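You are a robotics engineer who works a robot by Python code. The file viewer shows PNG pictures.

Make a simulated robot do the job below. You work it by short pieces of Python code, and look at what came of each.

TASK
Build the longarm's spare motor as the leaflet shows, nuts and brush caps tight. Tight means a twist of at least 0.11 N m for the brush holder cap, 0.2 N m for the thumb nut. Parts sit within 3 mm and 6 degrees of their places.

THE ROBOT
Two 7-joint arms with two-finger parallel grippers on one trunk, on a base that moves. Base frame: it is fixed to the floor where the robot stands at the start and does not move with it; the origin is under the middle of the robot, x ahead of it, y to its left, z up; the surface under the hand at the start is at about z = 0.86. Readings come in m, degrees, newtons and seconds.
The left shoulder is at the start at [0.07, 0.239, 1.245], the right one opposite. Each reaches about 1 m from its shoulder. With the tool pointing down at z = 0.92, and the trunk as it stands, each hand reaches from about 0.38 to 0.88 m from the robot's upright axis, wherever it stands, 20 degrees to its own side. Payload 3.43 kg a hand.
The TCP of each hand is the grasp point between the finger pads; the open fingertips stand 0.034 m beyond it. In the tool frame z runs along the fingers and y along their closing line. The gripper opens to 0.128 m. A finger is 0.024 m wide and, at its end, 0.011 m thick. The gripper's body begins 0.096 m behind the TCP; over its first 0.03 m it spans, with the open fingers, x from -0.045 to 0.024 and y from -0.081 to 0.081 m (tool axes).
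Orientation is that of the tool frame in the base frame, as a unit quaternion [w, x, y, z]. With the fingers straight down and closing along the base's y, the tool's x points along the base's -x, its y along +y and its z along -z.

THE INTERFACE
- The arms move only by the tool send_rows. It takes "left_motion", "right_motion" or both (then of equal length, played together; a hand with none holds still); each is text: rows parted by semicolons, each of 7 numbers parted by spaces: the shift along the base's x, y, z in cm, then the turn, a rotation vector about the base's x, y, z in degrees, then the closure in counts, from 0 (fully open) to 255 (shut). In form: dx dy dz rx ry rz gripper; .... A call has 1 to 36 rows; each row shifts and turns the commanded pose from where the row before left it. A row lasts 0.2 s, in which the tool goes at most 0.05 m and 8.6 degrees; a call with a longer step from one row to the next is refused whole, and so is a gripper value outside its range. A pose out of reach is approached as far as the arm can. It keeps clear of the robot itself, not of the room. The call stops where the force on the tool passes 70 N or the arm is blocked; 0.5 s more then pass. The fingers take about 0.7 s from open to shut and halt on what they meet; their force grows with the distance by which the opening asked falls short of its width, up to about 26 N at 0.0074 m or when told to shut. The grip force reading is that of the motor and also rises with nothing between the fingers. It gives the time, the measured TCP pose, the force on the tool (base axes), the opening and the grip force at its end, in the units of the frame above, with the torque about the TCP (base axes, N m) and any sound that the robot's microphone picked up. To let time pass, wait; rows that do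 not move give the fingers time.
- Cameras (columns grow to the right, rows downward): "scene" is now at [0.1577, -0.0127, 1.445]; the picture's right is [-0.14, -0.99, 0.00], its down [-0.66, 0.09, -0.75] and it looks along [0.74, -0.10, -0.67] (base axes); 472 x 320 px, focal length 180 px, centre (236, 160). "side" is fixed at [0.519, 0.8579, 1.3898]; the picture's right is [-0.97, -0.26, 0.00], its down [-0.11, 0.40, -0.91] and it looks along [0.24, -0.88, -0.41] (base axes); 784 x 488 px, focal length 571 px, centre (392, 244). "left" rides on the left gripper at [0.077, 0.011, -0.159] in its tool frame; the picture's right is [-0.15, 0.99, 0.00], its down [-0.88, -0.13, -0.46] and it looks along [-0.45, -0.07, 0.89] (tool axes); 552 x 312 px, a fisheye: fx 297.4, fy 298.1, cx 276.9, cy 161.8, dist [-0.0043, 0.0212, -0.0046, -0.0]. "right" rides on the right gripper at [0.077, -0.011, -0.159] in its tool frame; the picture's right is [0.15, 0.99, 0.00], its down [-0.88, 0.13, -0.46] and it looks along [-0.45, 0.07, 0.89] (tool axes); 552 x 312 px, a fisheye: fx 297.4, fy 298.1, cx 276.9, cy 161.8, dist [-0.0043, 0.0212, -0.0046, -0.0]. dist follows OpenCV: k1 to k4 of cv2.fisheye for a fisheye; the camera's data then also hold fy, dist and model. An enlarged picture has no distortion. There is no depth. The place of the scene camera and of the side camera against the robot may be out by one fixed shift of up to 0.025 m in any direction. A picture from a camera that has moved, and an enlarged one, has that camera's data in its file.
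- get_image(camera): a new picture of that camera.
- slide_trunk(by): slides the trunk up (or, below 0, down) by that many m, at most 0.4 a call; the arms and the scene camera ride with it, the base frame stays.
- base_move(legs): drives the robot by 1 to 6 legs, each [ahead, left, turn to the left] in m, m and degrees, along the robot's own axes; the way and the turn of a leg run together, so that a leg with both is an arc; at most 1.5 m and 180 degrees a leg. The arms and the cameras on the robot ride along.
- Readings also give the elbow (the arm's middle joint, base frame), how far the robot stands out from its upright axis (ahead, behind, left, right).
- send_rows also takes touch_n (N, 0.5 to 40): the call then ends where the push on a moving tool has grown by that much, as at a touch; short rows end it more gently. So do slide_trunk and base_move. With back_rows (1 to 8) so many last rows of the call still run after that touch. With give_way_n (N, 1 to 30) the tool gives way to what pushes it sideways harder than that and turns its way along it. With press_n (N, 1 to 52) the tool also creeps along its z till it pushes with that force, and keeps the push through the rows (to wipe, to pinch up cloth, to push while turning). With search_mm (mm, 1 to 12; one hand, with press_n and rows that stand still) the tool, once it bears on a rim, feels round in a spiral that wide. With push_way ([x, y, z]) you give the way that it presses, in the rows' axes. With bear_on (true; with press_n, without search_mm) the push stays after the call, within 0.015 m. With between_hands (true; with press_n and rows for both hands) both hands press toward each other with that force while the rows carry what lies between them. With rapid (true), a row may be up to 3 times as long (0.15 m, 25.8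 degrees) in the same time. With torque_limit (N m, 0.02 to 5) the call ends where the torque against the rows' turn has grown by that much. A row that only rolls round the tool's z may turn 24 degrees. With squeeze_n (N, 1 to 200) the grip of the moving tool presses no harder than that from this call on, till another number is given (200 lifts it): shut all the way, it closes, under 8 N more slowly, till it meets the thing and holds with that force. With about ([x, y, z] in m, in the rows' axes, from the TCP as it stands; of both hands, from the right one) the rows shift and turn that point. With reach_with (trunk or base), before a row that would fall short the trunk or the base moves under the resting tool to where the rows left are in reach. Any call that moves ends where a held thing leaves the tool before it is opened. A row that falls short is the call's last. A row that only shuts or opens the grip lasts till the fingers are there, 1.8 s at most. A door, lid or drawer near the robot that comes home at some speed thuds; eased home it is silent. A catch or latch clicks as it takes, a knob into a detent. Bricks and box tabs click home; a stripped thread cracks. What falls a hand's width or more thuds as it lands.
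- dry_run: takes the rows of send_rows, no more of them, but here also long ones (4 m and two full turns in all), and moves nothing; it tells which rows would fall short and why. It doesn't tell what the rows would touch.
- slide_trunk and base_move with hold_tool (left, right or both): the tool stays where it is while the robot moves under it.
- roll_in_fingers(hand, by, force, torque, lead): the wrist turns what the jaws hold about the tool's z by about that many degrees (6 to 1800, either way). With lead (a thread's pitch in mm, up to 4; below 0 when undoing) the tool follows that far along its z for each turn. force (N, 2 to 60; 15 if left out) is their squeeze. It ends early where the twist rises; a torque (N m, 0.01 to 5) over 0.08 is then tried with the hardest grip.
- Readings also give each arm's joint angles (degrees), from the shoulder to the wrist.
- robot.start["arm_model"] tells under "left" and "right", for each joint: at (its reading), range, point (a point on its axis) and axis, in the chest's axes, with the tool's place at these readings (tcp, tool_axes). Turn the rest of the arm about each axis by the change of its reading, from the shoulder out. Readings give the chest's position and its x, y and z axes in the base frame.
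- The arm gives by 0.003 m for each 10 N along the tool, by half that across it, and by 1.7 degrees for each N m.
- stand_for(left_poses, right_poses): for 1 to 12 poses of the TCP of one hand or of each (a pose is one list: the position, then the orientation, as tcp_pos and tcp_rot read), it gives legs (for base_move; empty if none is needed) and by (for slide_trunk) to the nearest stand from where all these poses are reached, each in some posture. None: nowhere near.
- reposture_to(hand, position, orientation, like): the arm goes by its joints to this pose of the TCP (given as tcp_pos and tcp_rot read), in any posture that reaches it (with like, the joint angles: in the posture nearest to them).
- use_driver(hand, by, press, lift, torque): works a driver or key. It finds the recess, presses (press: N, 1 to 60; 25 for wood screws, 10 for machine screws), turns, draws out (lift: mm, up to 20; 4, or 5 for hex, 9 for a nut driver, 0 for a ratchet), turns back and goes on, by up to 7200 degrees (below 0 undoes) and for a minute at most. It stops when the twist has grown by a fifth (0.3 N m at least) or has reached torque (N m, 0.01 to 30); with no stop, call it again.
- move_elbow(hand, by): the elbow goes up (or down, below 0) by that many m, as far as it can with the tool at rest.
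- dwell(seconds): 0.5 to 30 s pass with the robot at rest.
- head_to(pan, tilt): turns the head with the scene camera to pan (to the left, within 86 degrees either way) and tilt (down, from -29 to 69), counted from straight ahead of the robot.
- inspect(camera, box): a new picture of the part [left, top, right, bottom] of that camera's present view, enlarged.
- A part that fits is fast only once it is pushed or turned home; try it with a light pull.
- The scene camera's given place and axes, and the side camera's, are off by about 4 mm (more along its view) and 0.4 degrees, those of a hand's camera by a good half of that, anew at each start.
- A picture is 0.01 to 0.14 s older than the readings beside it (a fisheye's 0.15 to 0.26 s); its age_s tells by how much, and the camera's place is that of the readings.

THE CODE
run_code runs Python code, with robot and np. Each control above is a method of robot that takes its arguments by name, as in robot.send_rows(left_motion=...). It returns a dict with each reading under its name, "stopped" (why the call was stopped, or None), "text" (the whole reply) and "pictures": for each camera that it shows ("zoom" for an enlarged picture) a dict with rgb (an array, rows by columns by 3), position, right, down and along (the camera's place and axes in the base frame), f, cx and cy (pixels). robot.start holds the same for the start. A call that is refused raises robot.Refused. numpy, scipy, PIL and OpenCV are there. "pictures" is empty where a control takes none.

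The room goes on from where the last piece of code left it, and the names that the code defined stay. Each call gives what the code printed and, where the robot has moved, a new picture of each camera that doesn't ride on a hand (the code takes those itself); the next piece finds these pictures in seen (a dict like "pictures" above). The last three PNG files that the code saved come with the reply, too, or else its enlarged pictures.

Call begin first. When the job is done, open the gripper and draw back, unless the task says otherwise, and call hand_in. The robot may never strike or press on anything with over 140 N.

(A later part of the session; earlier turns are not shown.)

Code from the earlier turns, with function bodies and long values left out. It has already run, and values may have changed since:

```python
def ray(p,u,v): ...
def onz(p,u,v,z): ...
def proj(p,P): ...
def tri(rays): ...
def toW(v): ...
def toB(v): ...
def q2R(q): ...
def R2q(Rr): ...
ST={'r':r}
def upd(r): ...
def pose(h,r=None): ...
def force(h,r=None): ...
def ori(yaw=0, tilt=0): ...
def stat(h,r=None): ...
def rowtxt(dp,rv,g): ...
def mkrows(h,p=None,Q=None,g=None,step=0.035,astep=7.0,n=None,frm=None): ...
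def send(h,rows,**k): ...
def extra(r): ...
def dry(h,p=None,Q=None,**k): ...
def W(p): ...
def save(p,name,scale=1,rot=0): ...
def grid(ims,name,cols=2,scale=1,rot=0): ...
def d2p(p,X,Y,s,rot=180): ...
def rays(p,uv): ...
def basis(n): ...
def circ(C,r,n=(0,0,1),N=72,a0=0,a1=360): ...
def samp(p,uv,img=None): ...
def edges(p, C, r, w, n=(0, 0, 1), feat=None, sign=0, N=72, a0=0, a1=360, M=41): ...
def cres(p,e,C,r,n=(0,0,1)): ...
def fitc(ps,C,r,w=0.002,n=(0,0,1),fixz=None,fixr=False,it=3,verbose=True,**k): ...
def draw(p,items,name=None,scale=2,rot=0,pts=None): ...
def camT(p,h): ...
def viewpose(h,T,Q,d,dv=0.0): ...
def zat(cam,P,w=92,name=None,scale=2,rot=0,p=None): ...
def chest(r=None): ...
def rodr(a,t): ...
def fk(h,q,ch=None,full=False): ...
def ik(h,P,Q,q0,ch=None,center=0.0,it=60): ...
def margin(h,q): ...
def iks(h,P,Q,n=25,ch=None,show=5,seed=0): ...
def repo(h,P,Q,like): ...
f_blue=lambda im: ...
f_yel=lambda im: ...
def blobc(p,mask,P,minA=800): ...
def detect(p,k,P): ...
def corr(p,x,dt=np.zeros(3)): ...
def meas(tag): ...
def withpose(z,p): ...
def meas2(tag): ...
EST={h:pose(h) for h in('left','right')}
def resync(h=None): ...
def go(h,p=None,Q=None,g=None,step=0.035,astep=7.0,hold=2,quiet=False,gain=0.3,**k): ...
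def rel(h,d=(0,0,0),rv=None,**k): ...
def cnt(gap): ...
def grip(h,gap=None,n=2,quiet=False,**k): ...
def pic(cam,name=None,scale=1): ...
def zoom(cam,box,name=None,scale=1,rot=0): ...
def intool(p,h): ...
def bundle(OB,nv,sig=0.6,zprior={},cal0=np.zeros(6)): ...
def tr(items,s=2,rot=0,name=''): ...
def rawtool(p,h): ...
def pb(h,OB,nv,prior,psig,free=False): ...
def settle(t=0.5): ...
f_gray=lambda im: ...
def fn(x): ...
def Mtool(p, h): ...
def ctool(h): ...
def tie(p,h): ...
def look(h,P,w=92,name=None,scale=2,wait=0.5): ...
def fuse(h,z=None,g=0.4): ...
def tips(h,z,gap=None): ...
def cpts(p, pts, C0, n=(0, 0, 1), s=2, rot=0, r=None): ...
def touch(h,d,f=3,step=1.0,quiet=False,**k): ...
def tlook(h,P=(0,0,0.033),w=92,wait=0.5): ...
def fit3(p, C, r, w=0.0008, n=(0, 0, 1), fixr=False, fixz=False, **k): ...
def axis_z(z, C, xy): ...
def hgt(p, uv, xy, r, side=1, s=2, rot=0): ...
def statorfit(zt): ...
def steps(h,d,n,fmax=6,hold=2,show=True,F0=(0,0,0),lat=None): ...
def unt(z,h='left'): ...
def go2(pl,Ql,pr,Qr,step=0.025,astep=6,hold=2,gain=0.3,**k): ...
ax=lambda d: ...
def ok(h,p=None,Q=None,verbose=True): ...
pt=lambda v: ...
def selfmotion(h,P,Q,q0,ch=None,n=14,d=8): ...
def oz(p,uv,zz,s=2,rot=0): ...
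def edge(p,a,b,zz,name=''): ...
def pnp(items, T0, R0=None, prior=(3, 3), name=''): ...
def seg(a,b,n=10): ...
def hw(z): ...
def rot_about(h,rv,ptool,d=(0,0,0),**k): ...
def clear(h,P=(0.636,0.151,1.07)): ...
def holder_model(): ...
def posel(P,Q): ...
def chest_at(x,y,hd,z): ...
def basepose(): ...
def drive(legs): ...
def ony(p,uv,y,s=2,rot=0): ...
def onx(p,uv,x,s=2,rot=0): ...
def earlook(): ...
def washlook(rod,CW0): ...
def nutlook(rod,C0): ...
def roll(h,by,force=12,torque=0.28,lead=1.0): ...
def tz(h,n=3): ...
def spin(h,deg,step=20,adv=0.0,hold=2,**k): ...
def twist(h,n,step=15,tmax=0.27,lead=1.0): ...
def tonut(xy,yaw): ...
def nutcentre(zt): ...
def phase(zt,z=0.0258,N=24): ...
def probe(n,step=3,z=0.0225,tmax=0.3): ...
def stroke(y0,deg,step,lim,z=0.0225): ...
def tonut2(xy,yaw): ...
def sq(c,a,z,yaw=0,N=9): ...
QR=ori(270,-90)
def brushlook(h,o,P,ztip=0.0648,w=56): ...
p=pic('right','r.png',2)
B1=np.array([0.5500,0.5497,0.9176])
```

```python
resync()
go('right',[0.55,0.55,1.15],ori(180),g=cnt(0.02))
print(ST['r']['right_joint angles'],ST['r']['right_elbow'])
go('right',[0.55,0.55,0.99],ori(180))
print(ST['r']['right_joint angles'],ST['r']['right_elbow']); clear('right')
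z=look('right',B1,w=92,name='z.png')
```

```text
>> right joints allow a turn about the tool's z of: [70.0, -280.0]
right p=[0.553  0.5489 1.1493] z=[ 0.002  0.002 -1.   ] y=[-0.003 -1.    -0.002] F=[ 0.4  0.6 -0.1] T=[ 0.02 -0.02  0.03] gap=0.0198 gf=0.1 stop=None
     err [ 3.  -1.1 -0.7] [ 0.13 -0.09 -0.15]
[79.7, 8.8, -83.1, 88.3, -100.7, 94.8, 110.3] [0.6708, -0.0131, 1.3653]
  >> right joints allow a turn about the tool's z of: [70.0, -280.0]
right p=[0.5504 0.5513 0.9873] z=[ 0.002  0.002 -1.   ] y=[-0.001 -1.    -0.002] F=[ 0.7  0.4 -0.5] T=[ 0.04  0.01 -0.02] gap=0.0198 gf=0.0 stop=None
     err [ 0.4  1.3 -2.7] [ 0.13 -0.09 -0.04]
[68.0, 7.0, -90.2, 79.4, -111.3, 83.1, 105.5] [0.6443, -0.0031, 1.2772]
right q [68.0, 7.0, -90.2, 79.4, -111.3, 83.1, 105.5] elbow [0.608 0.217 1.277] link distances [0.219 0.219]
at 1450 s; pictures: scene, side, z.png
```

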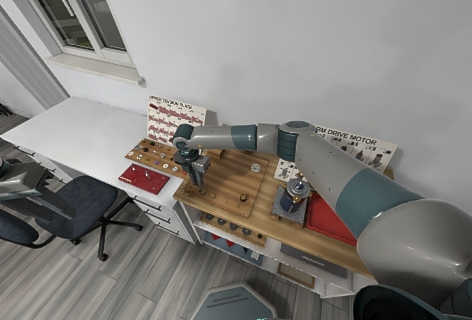

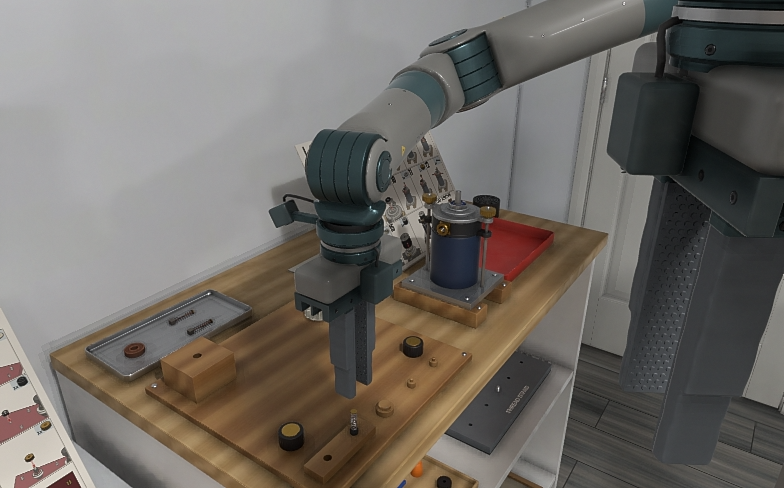

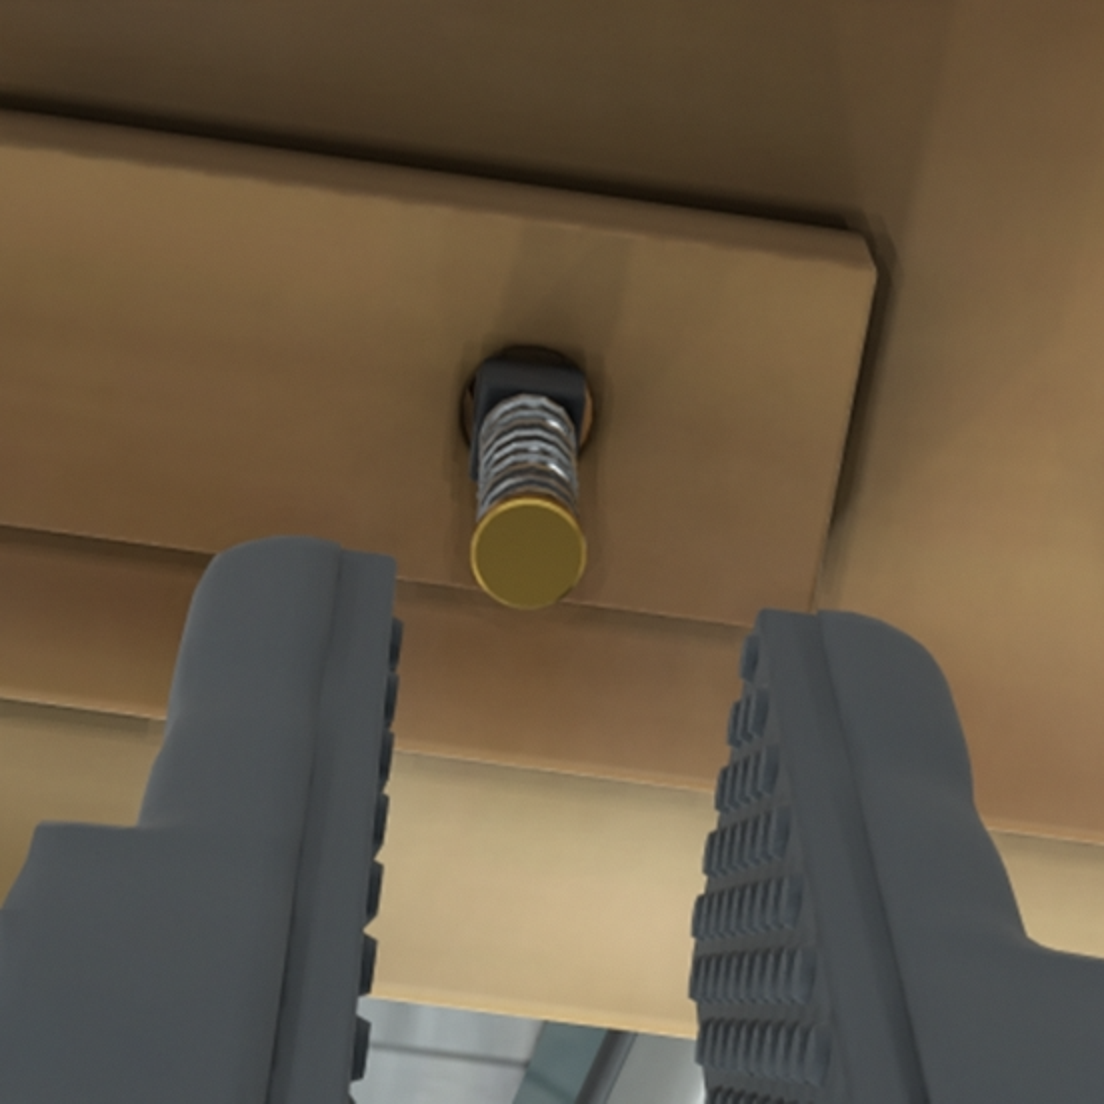

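```python
go('right',[0.55,0.55,0.96],ori(180))
z=look('right',[0.55,0.55,0.905],w=50)
C=fitc([z],[0.550,0.5497,0.9176],0.004,w=0.0015,fixz=0.9176,feat=f_yel,sign=-1)
print(C)
draw(z,[circ([0.550,0.5497,0.9176],0.004),sq([0.550,0.5497],0.004,0.891)],'z.png')
save(z,'z2.png',2)
```

```text
>> right joints allow a turn about the tool's z of: [100.0, -280.0]
right p=[0.5503 0.5468 0.9583] z=[ 0.002  0.002 -1.   ] y=[-0.001 -1.    -0.002] F=[ 0.2  0.1 -0.2] T=[ 0.01 -0.02  0.  ] gap=0.0198 gf=0.0 stop=None
     err [ 0.3 -3.2 -1.7] [ 0.13 -0.09 -0.04]
circle [0.5518 0.5509 0.9176] dia 8.13 mad 0.041 n 76
(array([0.5518, 0.5509, 0.9176]), np.float64(0.004065202958067687), [array([[272.5462, 266.9028],
       [269.1486, 266.0487],
       [265.6522, 265.9844],
       [262.2236, 266.6994],
       [258.5565, 266.0588],
       [255.0094, 266.5944],
       [251.5152, 267.4646],
       [248.4153, 269.2263],
       [245.6537, 271.4138],
       [243.0926, 273.7093],
       [240.2129, 275.5655],
       [237.9556, 278.0707],
       [235.8973, 280.6849],
       [234.0157, 283.3872],
       [232.4272, 286.2366],
       [228.8202, 288.2664],
       [227.8935, 291.5492],
       [226.9576, 294.7942],
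       [231.132 , 298.7531],
       [231.0104, 301.7084],
       [225.8822, 304.8   ],
       [225.933 , 308.176 ],
       [226.0938, 311.5931],
       [231.533 , 313.617 ],
       [232.0589, 316.675 ],
       [233.2194, 319.5646],
       [234.8633, 322.2407],
       [236.2923, 325.0887],
       [238.3359, 327.5688],
       [240.331 , 330.1537],
       [243.0331, 332.0652],
       [245.6944, 334.0134],
       [248.531 , 335.7511],
       [251.6184, 337.0601],
       [254.7967, 338.143 ],
       [258.0497, 338.9996],
       [261.3076, 339.9895],
       [264.7233, 340.0254],
       [268.1122, 340.0639],
       [271.5135, 339.9989],
       [274.789 , 339.1016],
       [278.1148, 338.5123],
       [281.1677, 337.1239],
       [284.7821, 336.8674],
       [288.2868, 336.0146],
       [290.9782, 333.8472],
       [293.5946, 331.6594],
       [295.6429, 328.9692],
       [296.887 , 325.7822],
       [298.946 , 323.3159],
       [299.9364, 320.2584],
       [300.9142, 317.3147],
       [301.8094, 314.4036],
       [302.1371, 311.3872],
       [302.7982, 308.4847],
       [306.879 , 305.7287],
       [303.0413, 302.5621],
       [303.131 , 299.5728],
       [302.9498, 296.5586],
       [303.9056, 293.141 ],
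       [303.383 , 289.9311],
       [301.9599, 287.0042],
       [300.19  , 284.2531],
       [298.3516, 281.542 ],
       [296.178 , 279.0558],
       [294.1302, 276.4096],
       [291.1949, 274.6492],
       [288.4741, 272.6837],
       [285.5868, 270.9193],
       [282.4023, 269.6847],
       [279.3107, 268.2102],
       [276.018 , 267.1639]])])
at 1451 s; pictures: scene, side, z.png, z2.png
```

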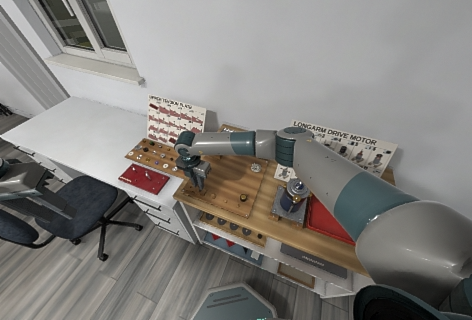

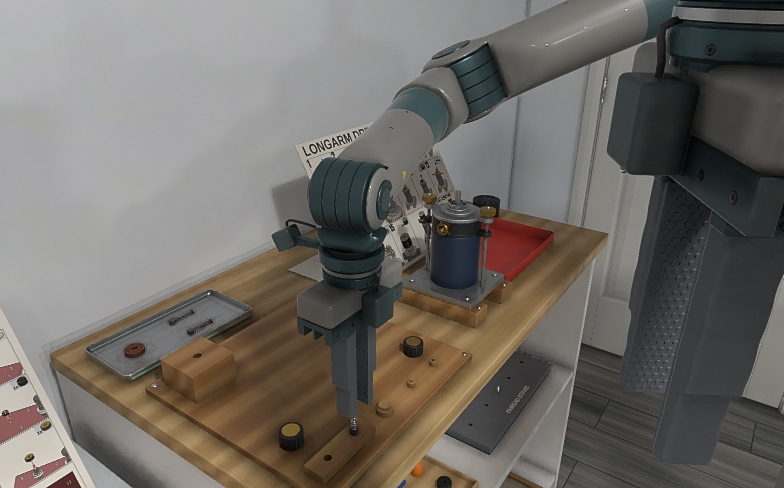

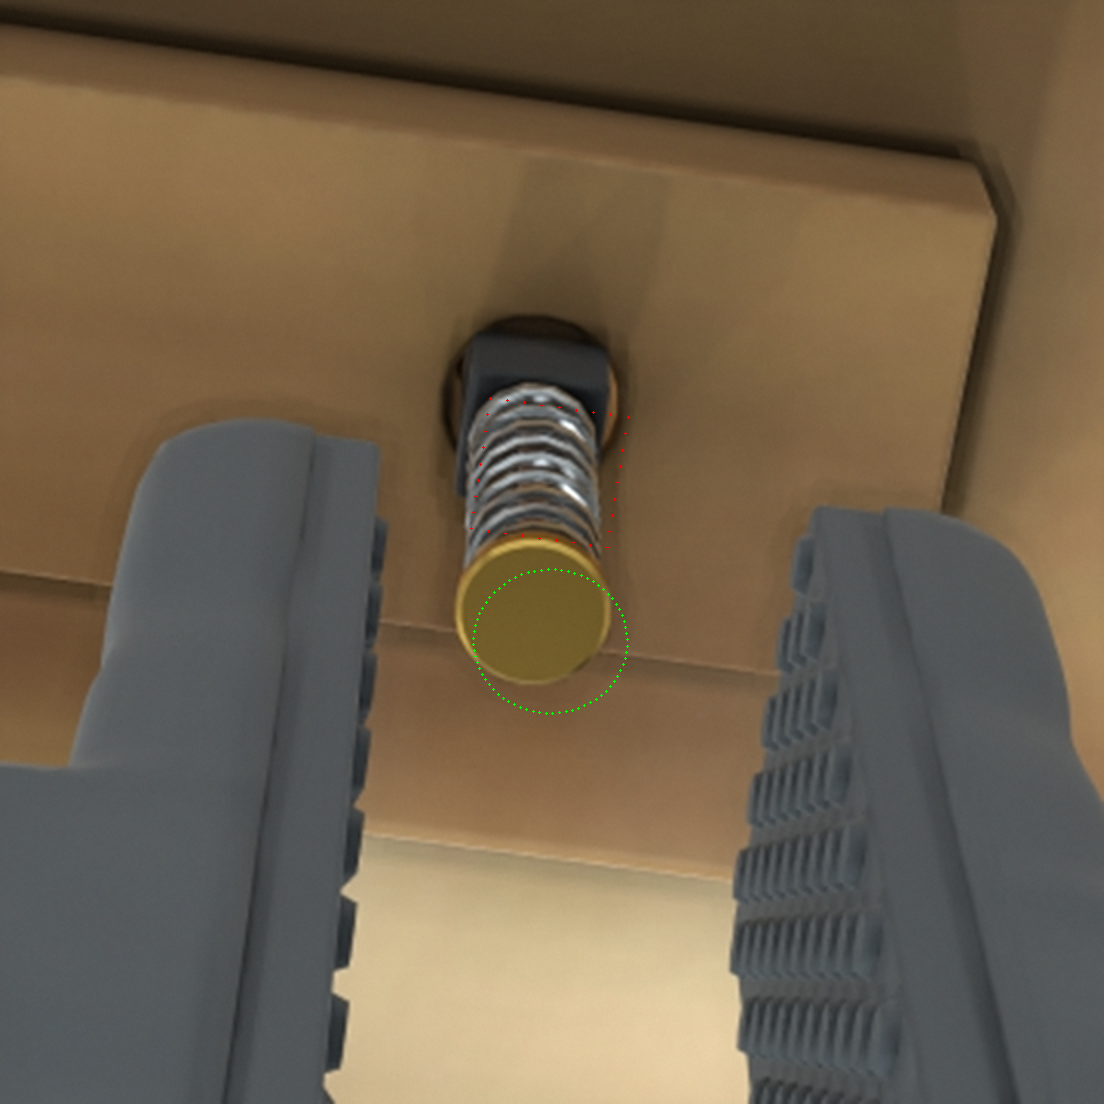

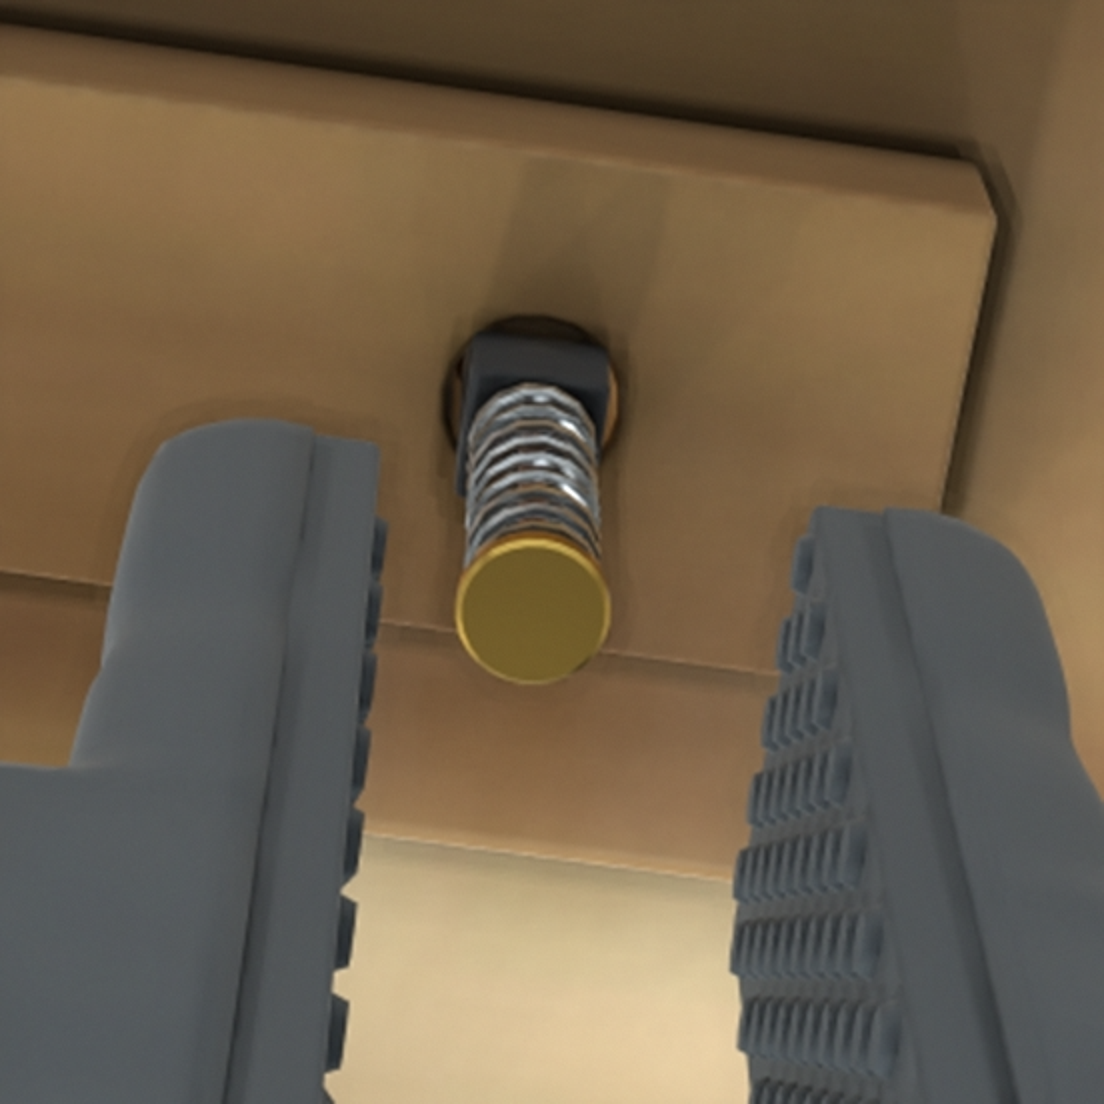

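```python
rel('right',[1.3,3.8,-8],gain=0)
z=tlook('right',(0,0,0.033),w=50)
C,r_,_=fitc([z],[0,0,0.033],0.004,w=0.002,fixr=True,feat=f_yel,sign=-1)
draw(z,[circ([0,0,0.033],0.004),circ(C,0.004)],'z.png')
```

```text
>> right joints allow a turn about the tool's z of: [100.0, -270.0]
right p=[0.5511 0.5525 0.9522] z=[ 0.002  0.002 -1.   ] y=[-0.003 -1.    -0.002] F=[0.2 0.6 0.1] T=[ 0.02  0.02 -0.02] gap=0.0198 gf=0.0 stop=None
     err [-0.3 -0.3  0.7] [ 0.09 -0.06 -0.14]
circle [0.002  0.0018 0.0304] dia 8.0 mad 0.084 n 76
at 1452 s; pictures: scene, side, z.png
```

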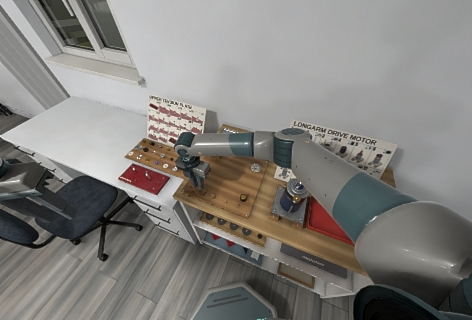

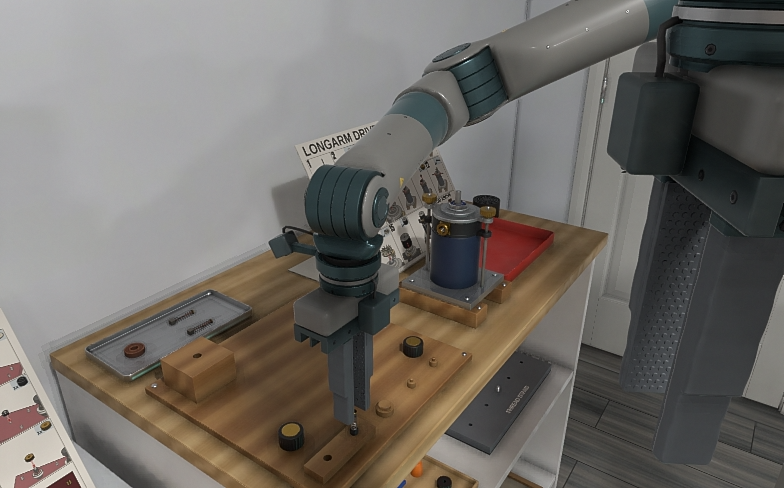

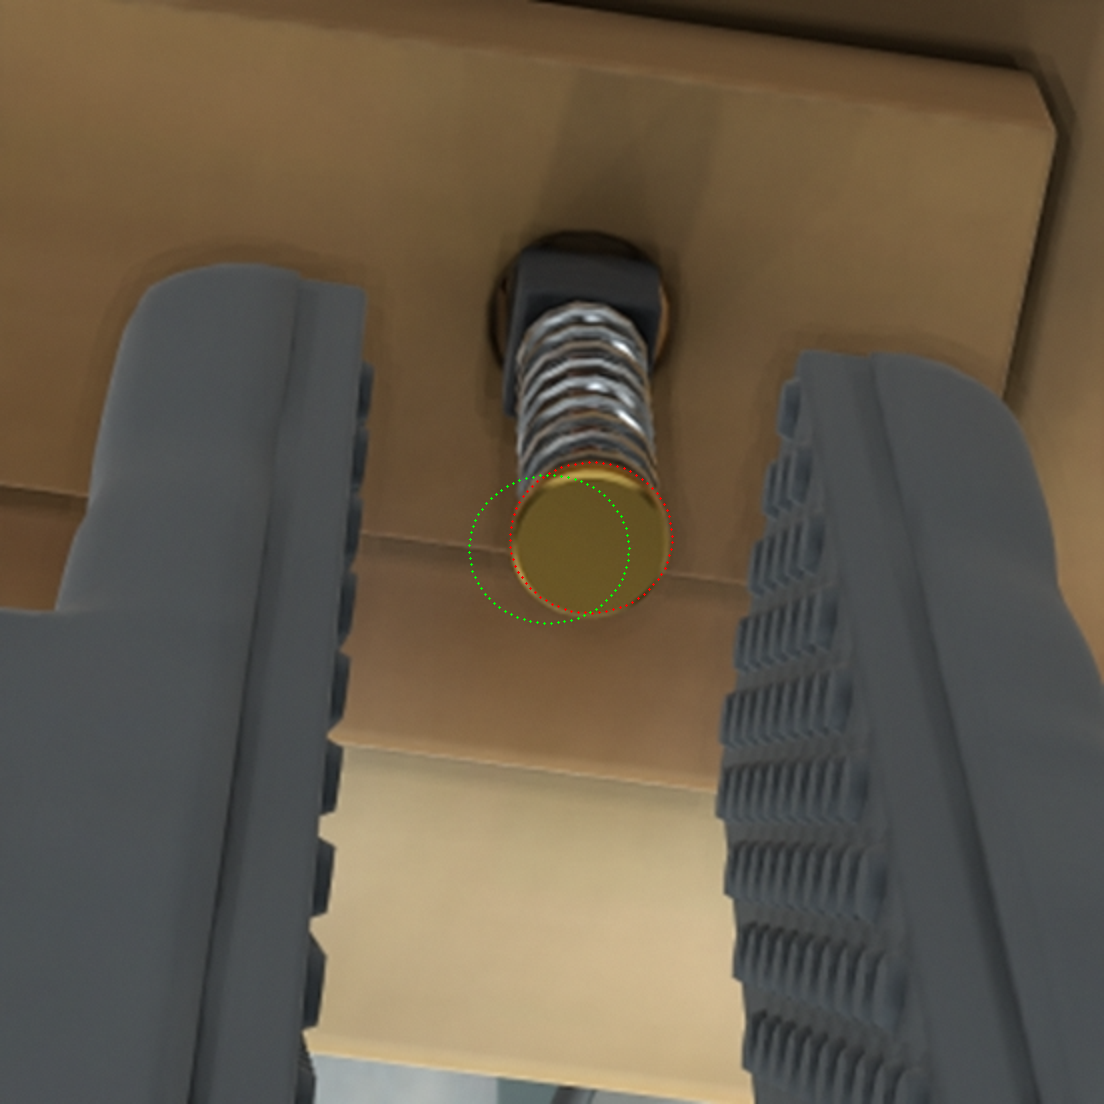

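```python
rel('right',[0.6,-2.1,-14],gain=0)
z=tlook('right',(0,0,0.025),w=50)
C,r_,_=fitc([z],[0,0,0.0197],0.004,w=0.0015,fixz=0.0197,feat=f_yel,sign=-1)
draw(z,[circ([0,0,0.0197],0.004),circ(C,r_)]+tips('right',z) if False else [circ([0,0,0.0197],0.004),circ(C,r_)],'z.png')
print(EST['right'][0])
```

```text
>> right joints allow a turn about the tool's z of: [100.0, -270.0]
right p=[0.5511 0.5507 0.9367] z=[-0.     0.002 -1.   ] y=[-0.003 -1.    -0.002] F=[-0.1 -0.2 -0.2] T=[-0.01 -0.04  0.  ] gap=0.0198 gf=0.2 stop=None
     err [-0.9 -0.  -0.8] [ 0.07  0.05 -0.14]
circle [0.0006 0.0001 0.0197] dia 8.25 mad 0.058 n 76
[0.552  0.5507 0.9375]
at 1454 s; pictures: scene, side, z.png
```

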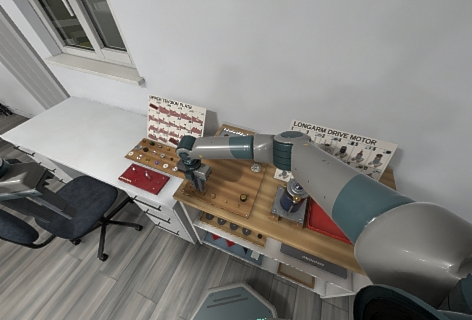

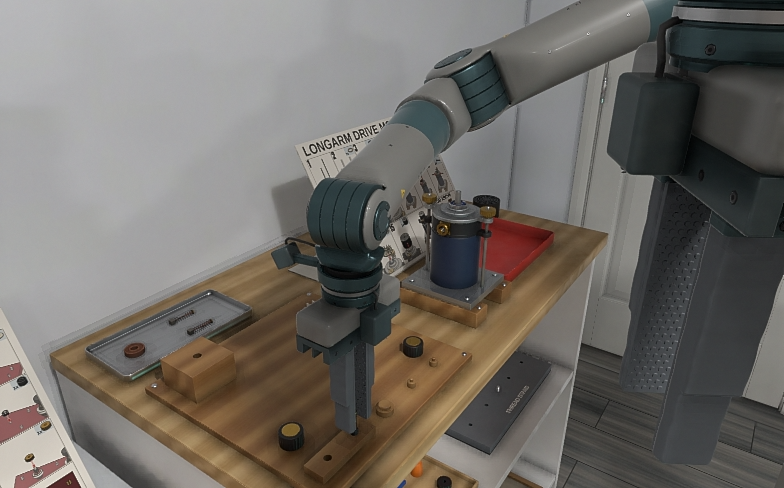

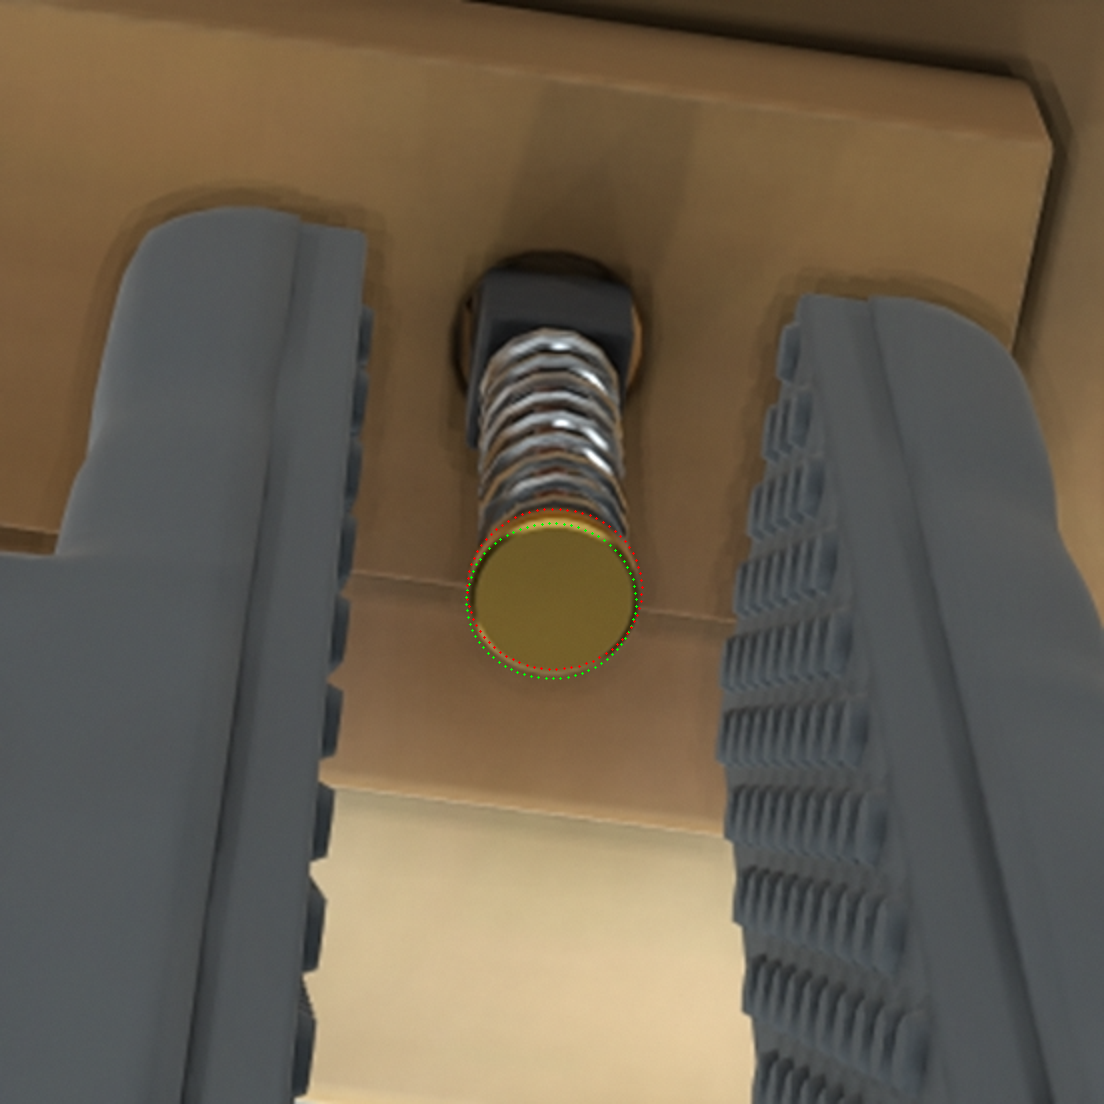

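```python
grip('right',None,n=6,squeeze_n=10)
z1=tlook('right',(0,0,0.035),w=50)
steps('right',[0,0,5],3,fmax=4)
rel('right',[0,0,25],step=0.01,gain=0)
z2=tlook('right',(0,0,0.035),w=50)
grid([z1,z2],'z.png',cols=2,scale=1)
```

```text
>> right joints allow a turn about the tool's z of: [100.0, -270.0]
right p=[0.5509 0.5507 0.9364] z=[-0.002 -0.002 -1.   ] y=[-0.005 -1.     0.002] F=[ 0.   0.1 -0.1] T=[ 0.   -0.04  0.02] gap=0.0067 gf=18.2 stop=None
0 cmd [552.  550.7 942.5] meas [550.8 551.2 942.8] F [0.1 0.6 0.2] T [ 0.01 -0.03  0.01]  
1 cmd [552.  550.7 947.5] meas [552.3 552.  946.9] F [ 0.2 -0.   0.1] T [ 0.01  0.01 -0.02]  
2 cmd [552.  550.7 952.5] meas [551.6 551.6 952.9] F [-0.4  0.2 -0.1] T [ 0.03 -0.02  0.  ]  
  >> right joints allow a turn about the tool's z of: [70.0, -280.0]
right p=[0.552  0.5526 0.9782] z=[ 0. -0. -1.] y=[-0.005 -1.     0.   ] F=[-0.2  0.   0. ] T=[ 0.01 -0.02  0.02] gap=0.0067 gf=17.9 stop=None
     err [0.  1.9 0.7] [-0.04  0.03 -0.27]
at 1460 s; pictures: scene, side, z.png
```

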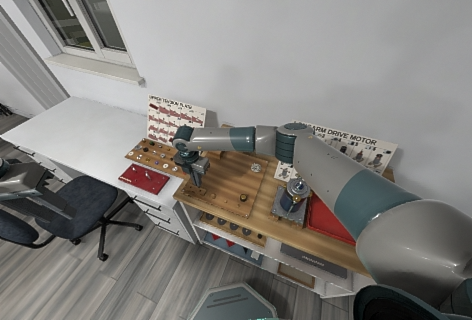

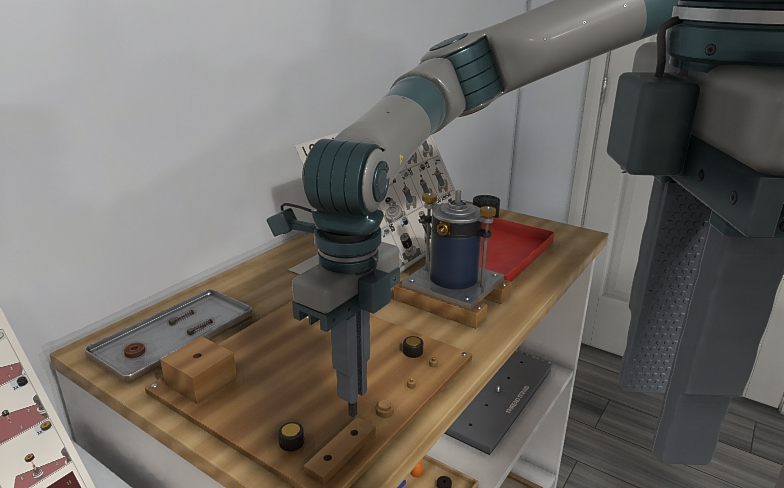

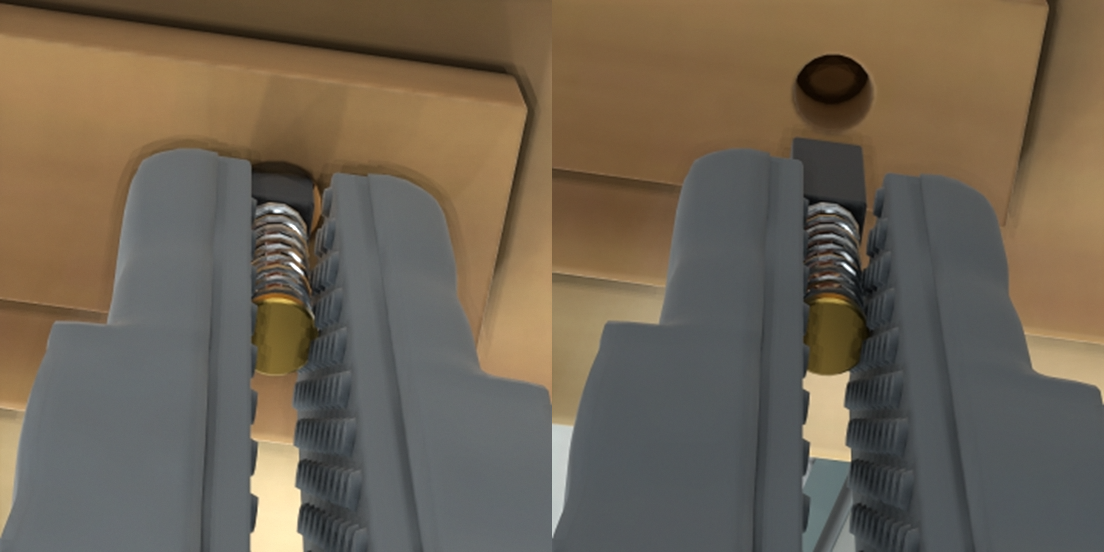

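```python
go('right',[0.55,0.53,1.15],ori(180))
go('right',[0.50,0.33,1.22],ori(212))
drive([[0,0,-31.6]])
print(basepose())
robot.head_to(pan=-20,tilt=45)
resync()
stat('right');stat('left')
print(ST['r']['right_joint angles'],ST['r']['right_elbow'])
print(QR if not hasattr(QR,'as_matrix') else QR.as_matrix().round(2))
```

```text
>> right joints allow a turn about the tool's z of: [60.0, -280.0]
right p=[0.5462 0.5283 1.1499] z=[ 0.002  0.    -1.   ] y=[-0.003 -1.    -0.   ] F=[-0.7 -0.5  0.8] T=[-0.01 -0.04  0.  ] gap=0.0067 gf=18.2 stop=None
     err [-3.8 -1.7 -0.1] [ 0.02 -0.11 -0.15]
  >> right joints allow a turn about the tool's z of: [70.0, -270.0]
right p=[0.5006 0.3304 1.2191] z=[-0.    -0.004 -1.   ] y=[ 0.531 -0.847  0.004] F=[-0.2 -1.1  0.5] T=[-0.02 -0.01  0.03] gap=0.0067 gf=18.0 stop=None
     err [ 0.6  0.4 -0.9] [-0.26  0.    0.06]
base [ 0.0724  0.1898 -0.4   ] None
left p=[0.4703 0.5496 1.2215] z=[ 0.    -0.002 -1.   ] y=[-0.001  1.    -0.002] F=[-1.3 -0.4 -0.4] T=[-0.02  0.02 -0.02] gap=0.04 gf=0.0 stop=None
right p=[0.5102 0.0835 1.2204] z=[-0.001 -0.004 -1.   ] y=[ 0.001 -1.     0.004] F=[-0.8 -0.3 -0.6] T=[-0.01  0.01 -0.03] gap=0.0067 gf=17.9 stop=None
[ 0.0724  0.1898 -0.4   ]
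right p=[0.5102 0.0835 1.2204] z=[-0.001 -0.004 -1.   ] y=[ 0.001 -1.     0.004] F=[-0.8 -0.3 -0.6] T=[-0.01  0.01 -0.03] gap=0.0067 gf=17.9 stop=None
left p=[0.4703 0.5496 1.2215] z=[ 0.    -0.002 -1.   ] y=[-0.001  1.    -0.002] F=[-1.3 -0.4 -0.4] T=[-0.02  0.02 -0.02] gap=0.04 gf=0.0 stop=None
[83.3, 32.0, -78.4, 130.6, -89.1, 100.0, 97.7] [0.3997, -0.4147, 1.4011]
[[ 0.  1.  0.]
 [ 0. -0.  1.]
 [ 1.  0. -0.]]
at 1467 s; pictures: scene, side
```

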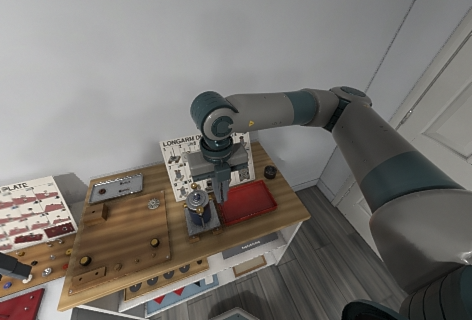

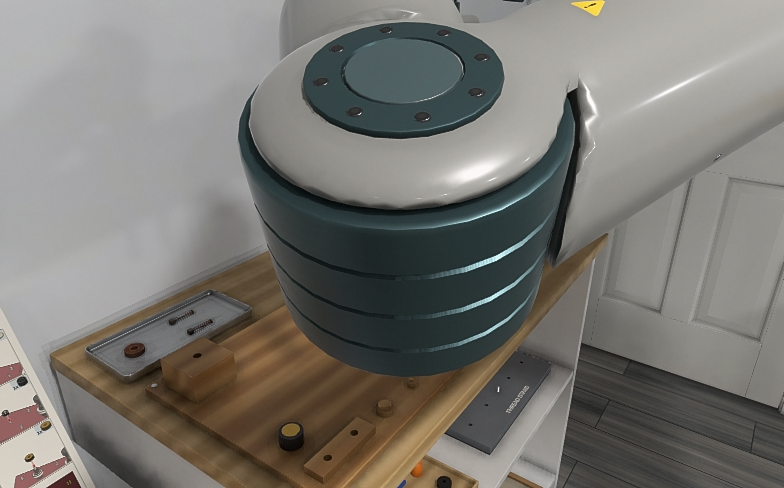

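```python
path=[([0.60,-0.10,1.18],ori(235,0)),([0.62,-0.13,1.14],ori(265,-20)),([0.63,-0.11,1.10],ori(270,-50)),([0.636,-0.058,1.05],ori(270,-80)),([0.636,-0.008,1.0165],QR)]
for P,Q in path:
    if not ok('right',P,Q): print('not ok',P); break
    go('right',P,Q)
    print(ST['r']['right_joint angles'],ST['r']['right_elbow'])
```

```text
>> right joints allow a turn about the tool's z of: [160.0, -170.0]
right p=[ 0.5996 -0.1016  1.1783] z=[ 0.003 -0.    -1.   ] y=[ 0.819 -0.573  0.003] F=[-0.1  0.  -0.2] T=[ 0.02 -0.02 -0.01] gap=0.0067 gf=18.0 stop=None
     err [-0.4 -1.6 -1.7] [-0.02 -0.16  0.02]
[78.4, 55.1, -78.5, 117.8, -95.2, 94.7, 6.6] [0.252, -0.499, 1.3929]
  >> right joints allow a turn about the tool's z of: [210.0, -120.0]
right p=[ 0.6191 -0.1319  1.1406] z=[ 0.032  0.343 -0.939] y=[ 0.996 -0.085  0.002] F=[ 0.6 -0.7 -0.3] T=[0.01 0.   0.02] gap=0.0067 gf=18.1 stop=None
     err [-0.9 -1.9  0.6] [ 0.12 -0.15  0.1 ]
[68.3, 64.0, -73.6, 109.3, -86.4, 75.0, -43.2] [0.1769, -0.5102, 1.3671]
  >> right joints allow a turn about the tool's z of: [280.0, -100.0]
right p=[ 0.6309 -0.1111  1.1   ] z=[-0.001  0.763 -0.646] y=[1.    0.003 0.003] F=[0.1 0.3 0.1] T=[-0.01 -0.03  0.02] gap=0.0067 gf=18.1 stop=None
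     err [ 0.9 -1.1 -0. ] [-0.23 -0.15  0.19]
[52.2, 63.4, -65.7, 94.0, -57.7, 62.7, -78.6] [0.1586, -0.5042, 1.3178]
  >> right joints allow a turn about the tool's z of: [320.0, -80.0]
right p=[ 0.6348 -0.0592  1.0501] z=[ 0.002  0.985 -0.17 ] y=[ 1.    -0.002 -0.   ] F=[ 0.2 -0.3  0.3] T=[-0.02  0.02 -0.03] gap=0.0067 gf=17.6 stop=None
     err [-1.2 -1.2  0.1] [ 0.21  0.01 -0.12]
[36.5, 51.2, -57.0, 75.5, -31.0, 68.7, -106.6] [0.1786, -0.457, 1.2169]
  >> right joints allow a turn about the tool's z of: [320.0, -70.0]
right p=[ 0.6367 -0.0082  1.0156] z=[-0.003  1.    -0.002] y=[1.    0.003 0.   ] F=[ 0.2 -0.2 -0. ] T=[ 0.03 -0.01 -0.01] gap=0.0067 gf=18.4 stop=None
     err [ 0.7 -0.2 -0.9] [-0.11 -0.02  0.19]
[32.8, 41.8, -54.8, 66.8, -27.3, 73.1, -113.5] [0.2087, -0.4096, 1.1641]
at 1475 s; pictures: scene, side
```

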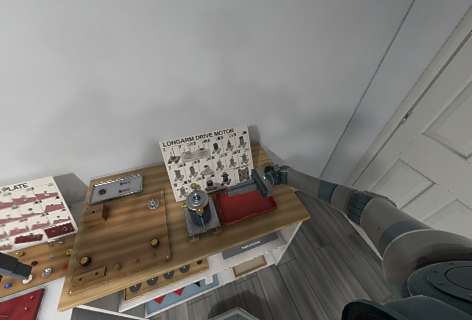

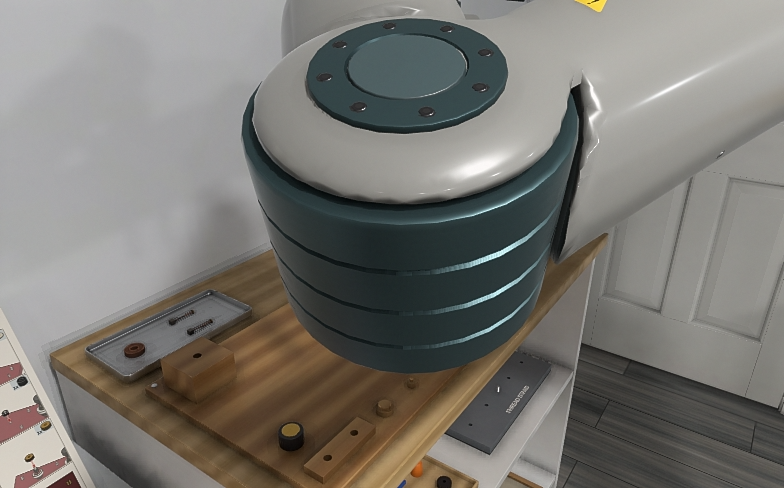

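```python
for P,Q in [([0.60,0.30,1.20],ori(0,-5)),([0.62,0.135,1.15],ori(0,-10))]:
    if not ok('left',P,Q): print('no',P); break
    go('left',P,Q,g=0)
NR=np.array([0.636,0.097,1.0165])
go('right',[0.636,0.020,1.0165],QR,step=0.01)
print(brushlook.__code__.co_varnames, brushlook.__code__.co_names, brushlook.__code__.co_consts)
z=tlook('right',(0,0,0.072),w=56); save(z,'z.png',2)
z2=look('left',[0.636,0.085,1.0165],w=70); save(z2,'z2.png',2)
```

```text
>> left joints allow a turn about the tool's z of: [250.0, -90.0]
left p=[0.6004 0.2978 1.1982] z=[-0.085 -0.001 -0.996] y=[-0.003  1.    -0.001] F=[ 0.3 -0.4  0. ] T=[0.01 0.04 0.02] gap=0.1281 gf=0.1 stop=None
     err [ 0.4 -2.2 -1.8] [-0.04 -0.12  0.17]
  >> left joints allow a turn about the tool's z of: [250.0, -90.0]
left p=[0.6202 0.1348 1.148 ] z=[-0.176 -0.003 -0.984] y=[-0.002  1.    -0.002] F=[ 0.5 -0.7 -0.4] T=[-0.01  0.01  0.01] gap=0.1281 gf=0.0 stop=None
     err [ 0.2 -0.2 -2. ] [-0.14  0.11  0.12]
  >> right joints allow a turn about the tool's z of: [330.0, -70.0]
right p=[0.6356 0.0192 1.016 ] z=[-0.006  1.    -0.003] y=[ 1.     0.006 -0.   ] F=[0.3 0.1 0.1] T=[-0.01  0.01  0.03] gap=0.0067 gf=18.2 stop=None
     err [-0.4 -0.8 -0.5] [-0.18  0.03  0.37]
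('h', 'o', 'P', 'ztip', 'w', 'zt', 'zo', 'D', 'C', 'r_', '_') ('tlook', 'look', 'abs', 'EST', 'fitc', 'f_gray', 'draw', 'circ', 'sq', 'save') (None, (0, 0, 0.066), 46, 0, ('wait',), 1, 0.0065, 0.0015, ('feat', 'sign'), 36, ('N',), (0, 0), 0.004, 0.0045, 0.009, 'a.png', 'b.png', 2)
at 1483 s; pictures: scene, side, z.png, z2.png
```

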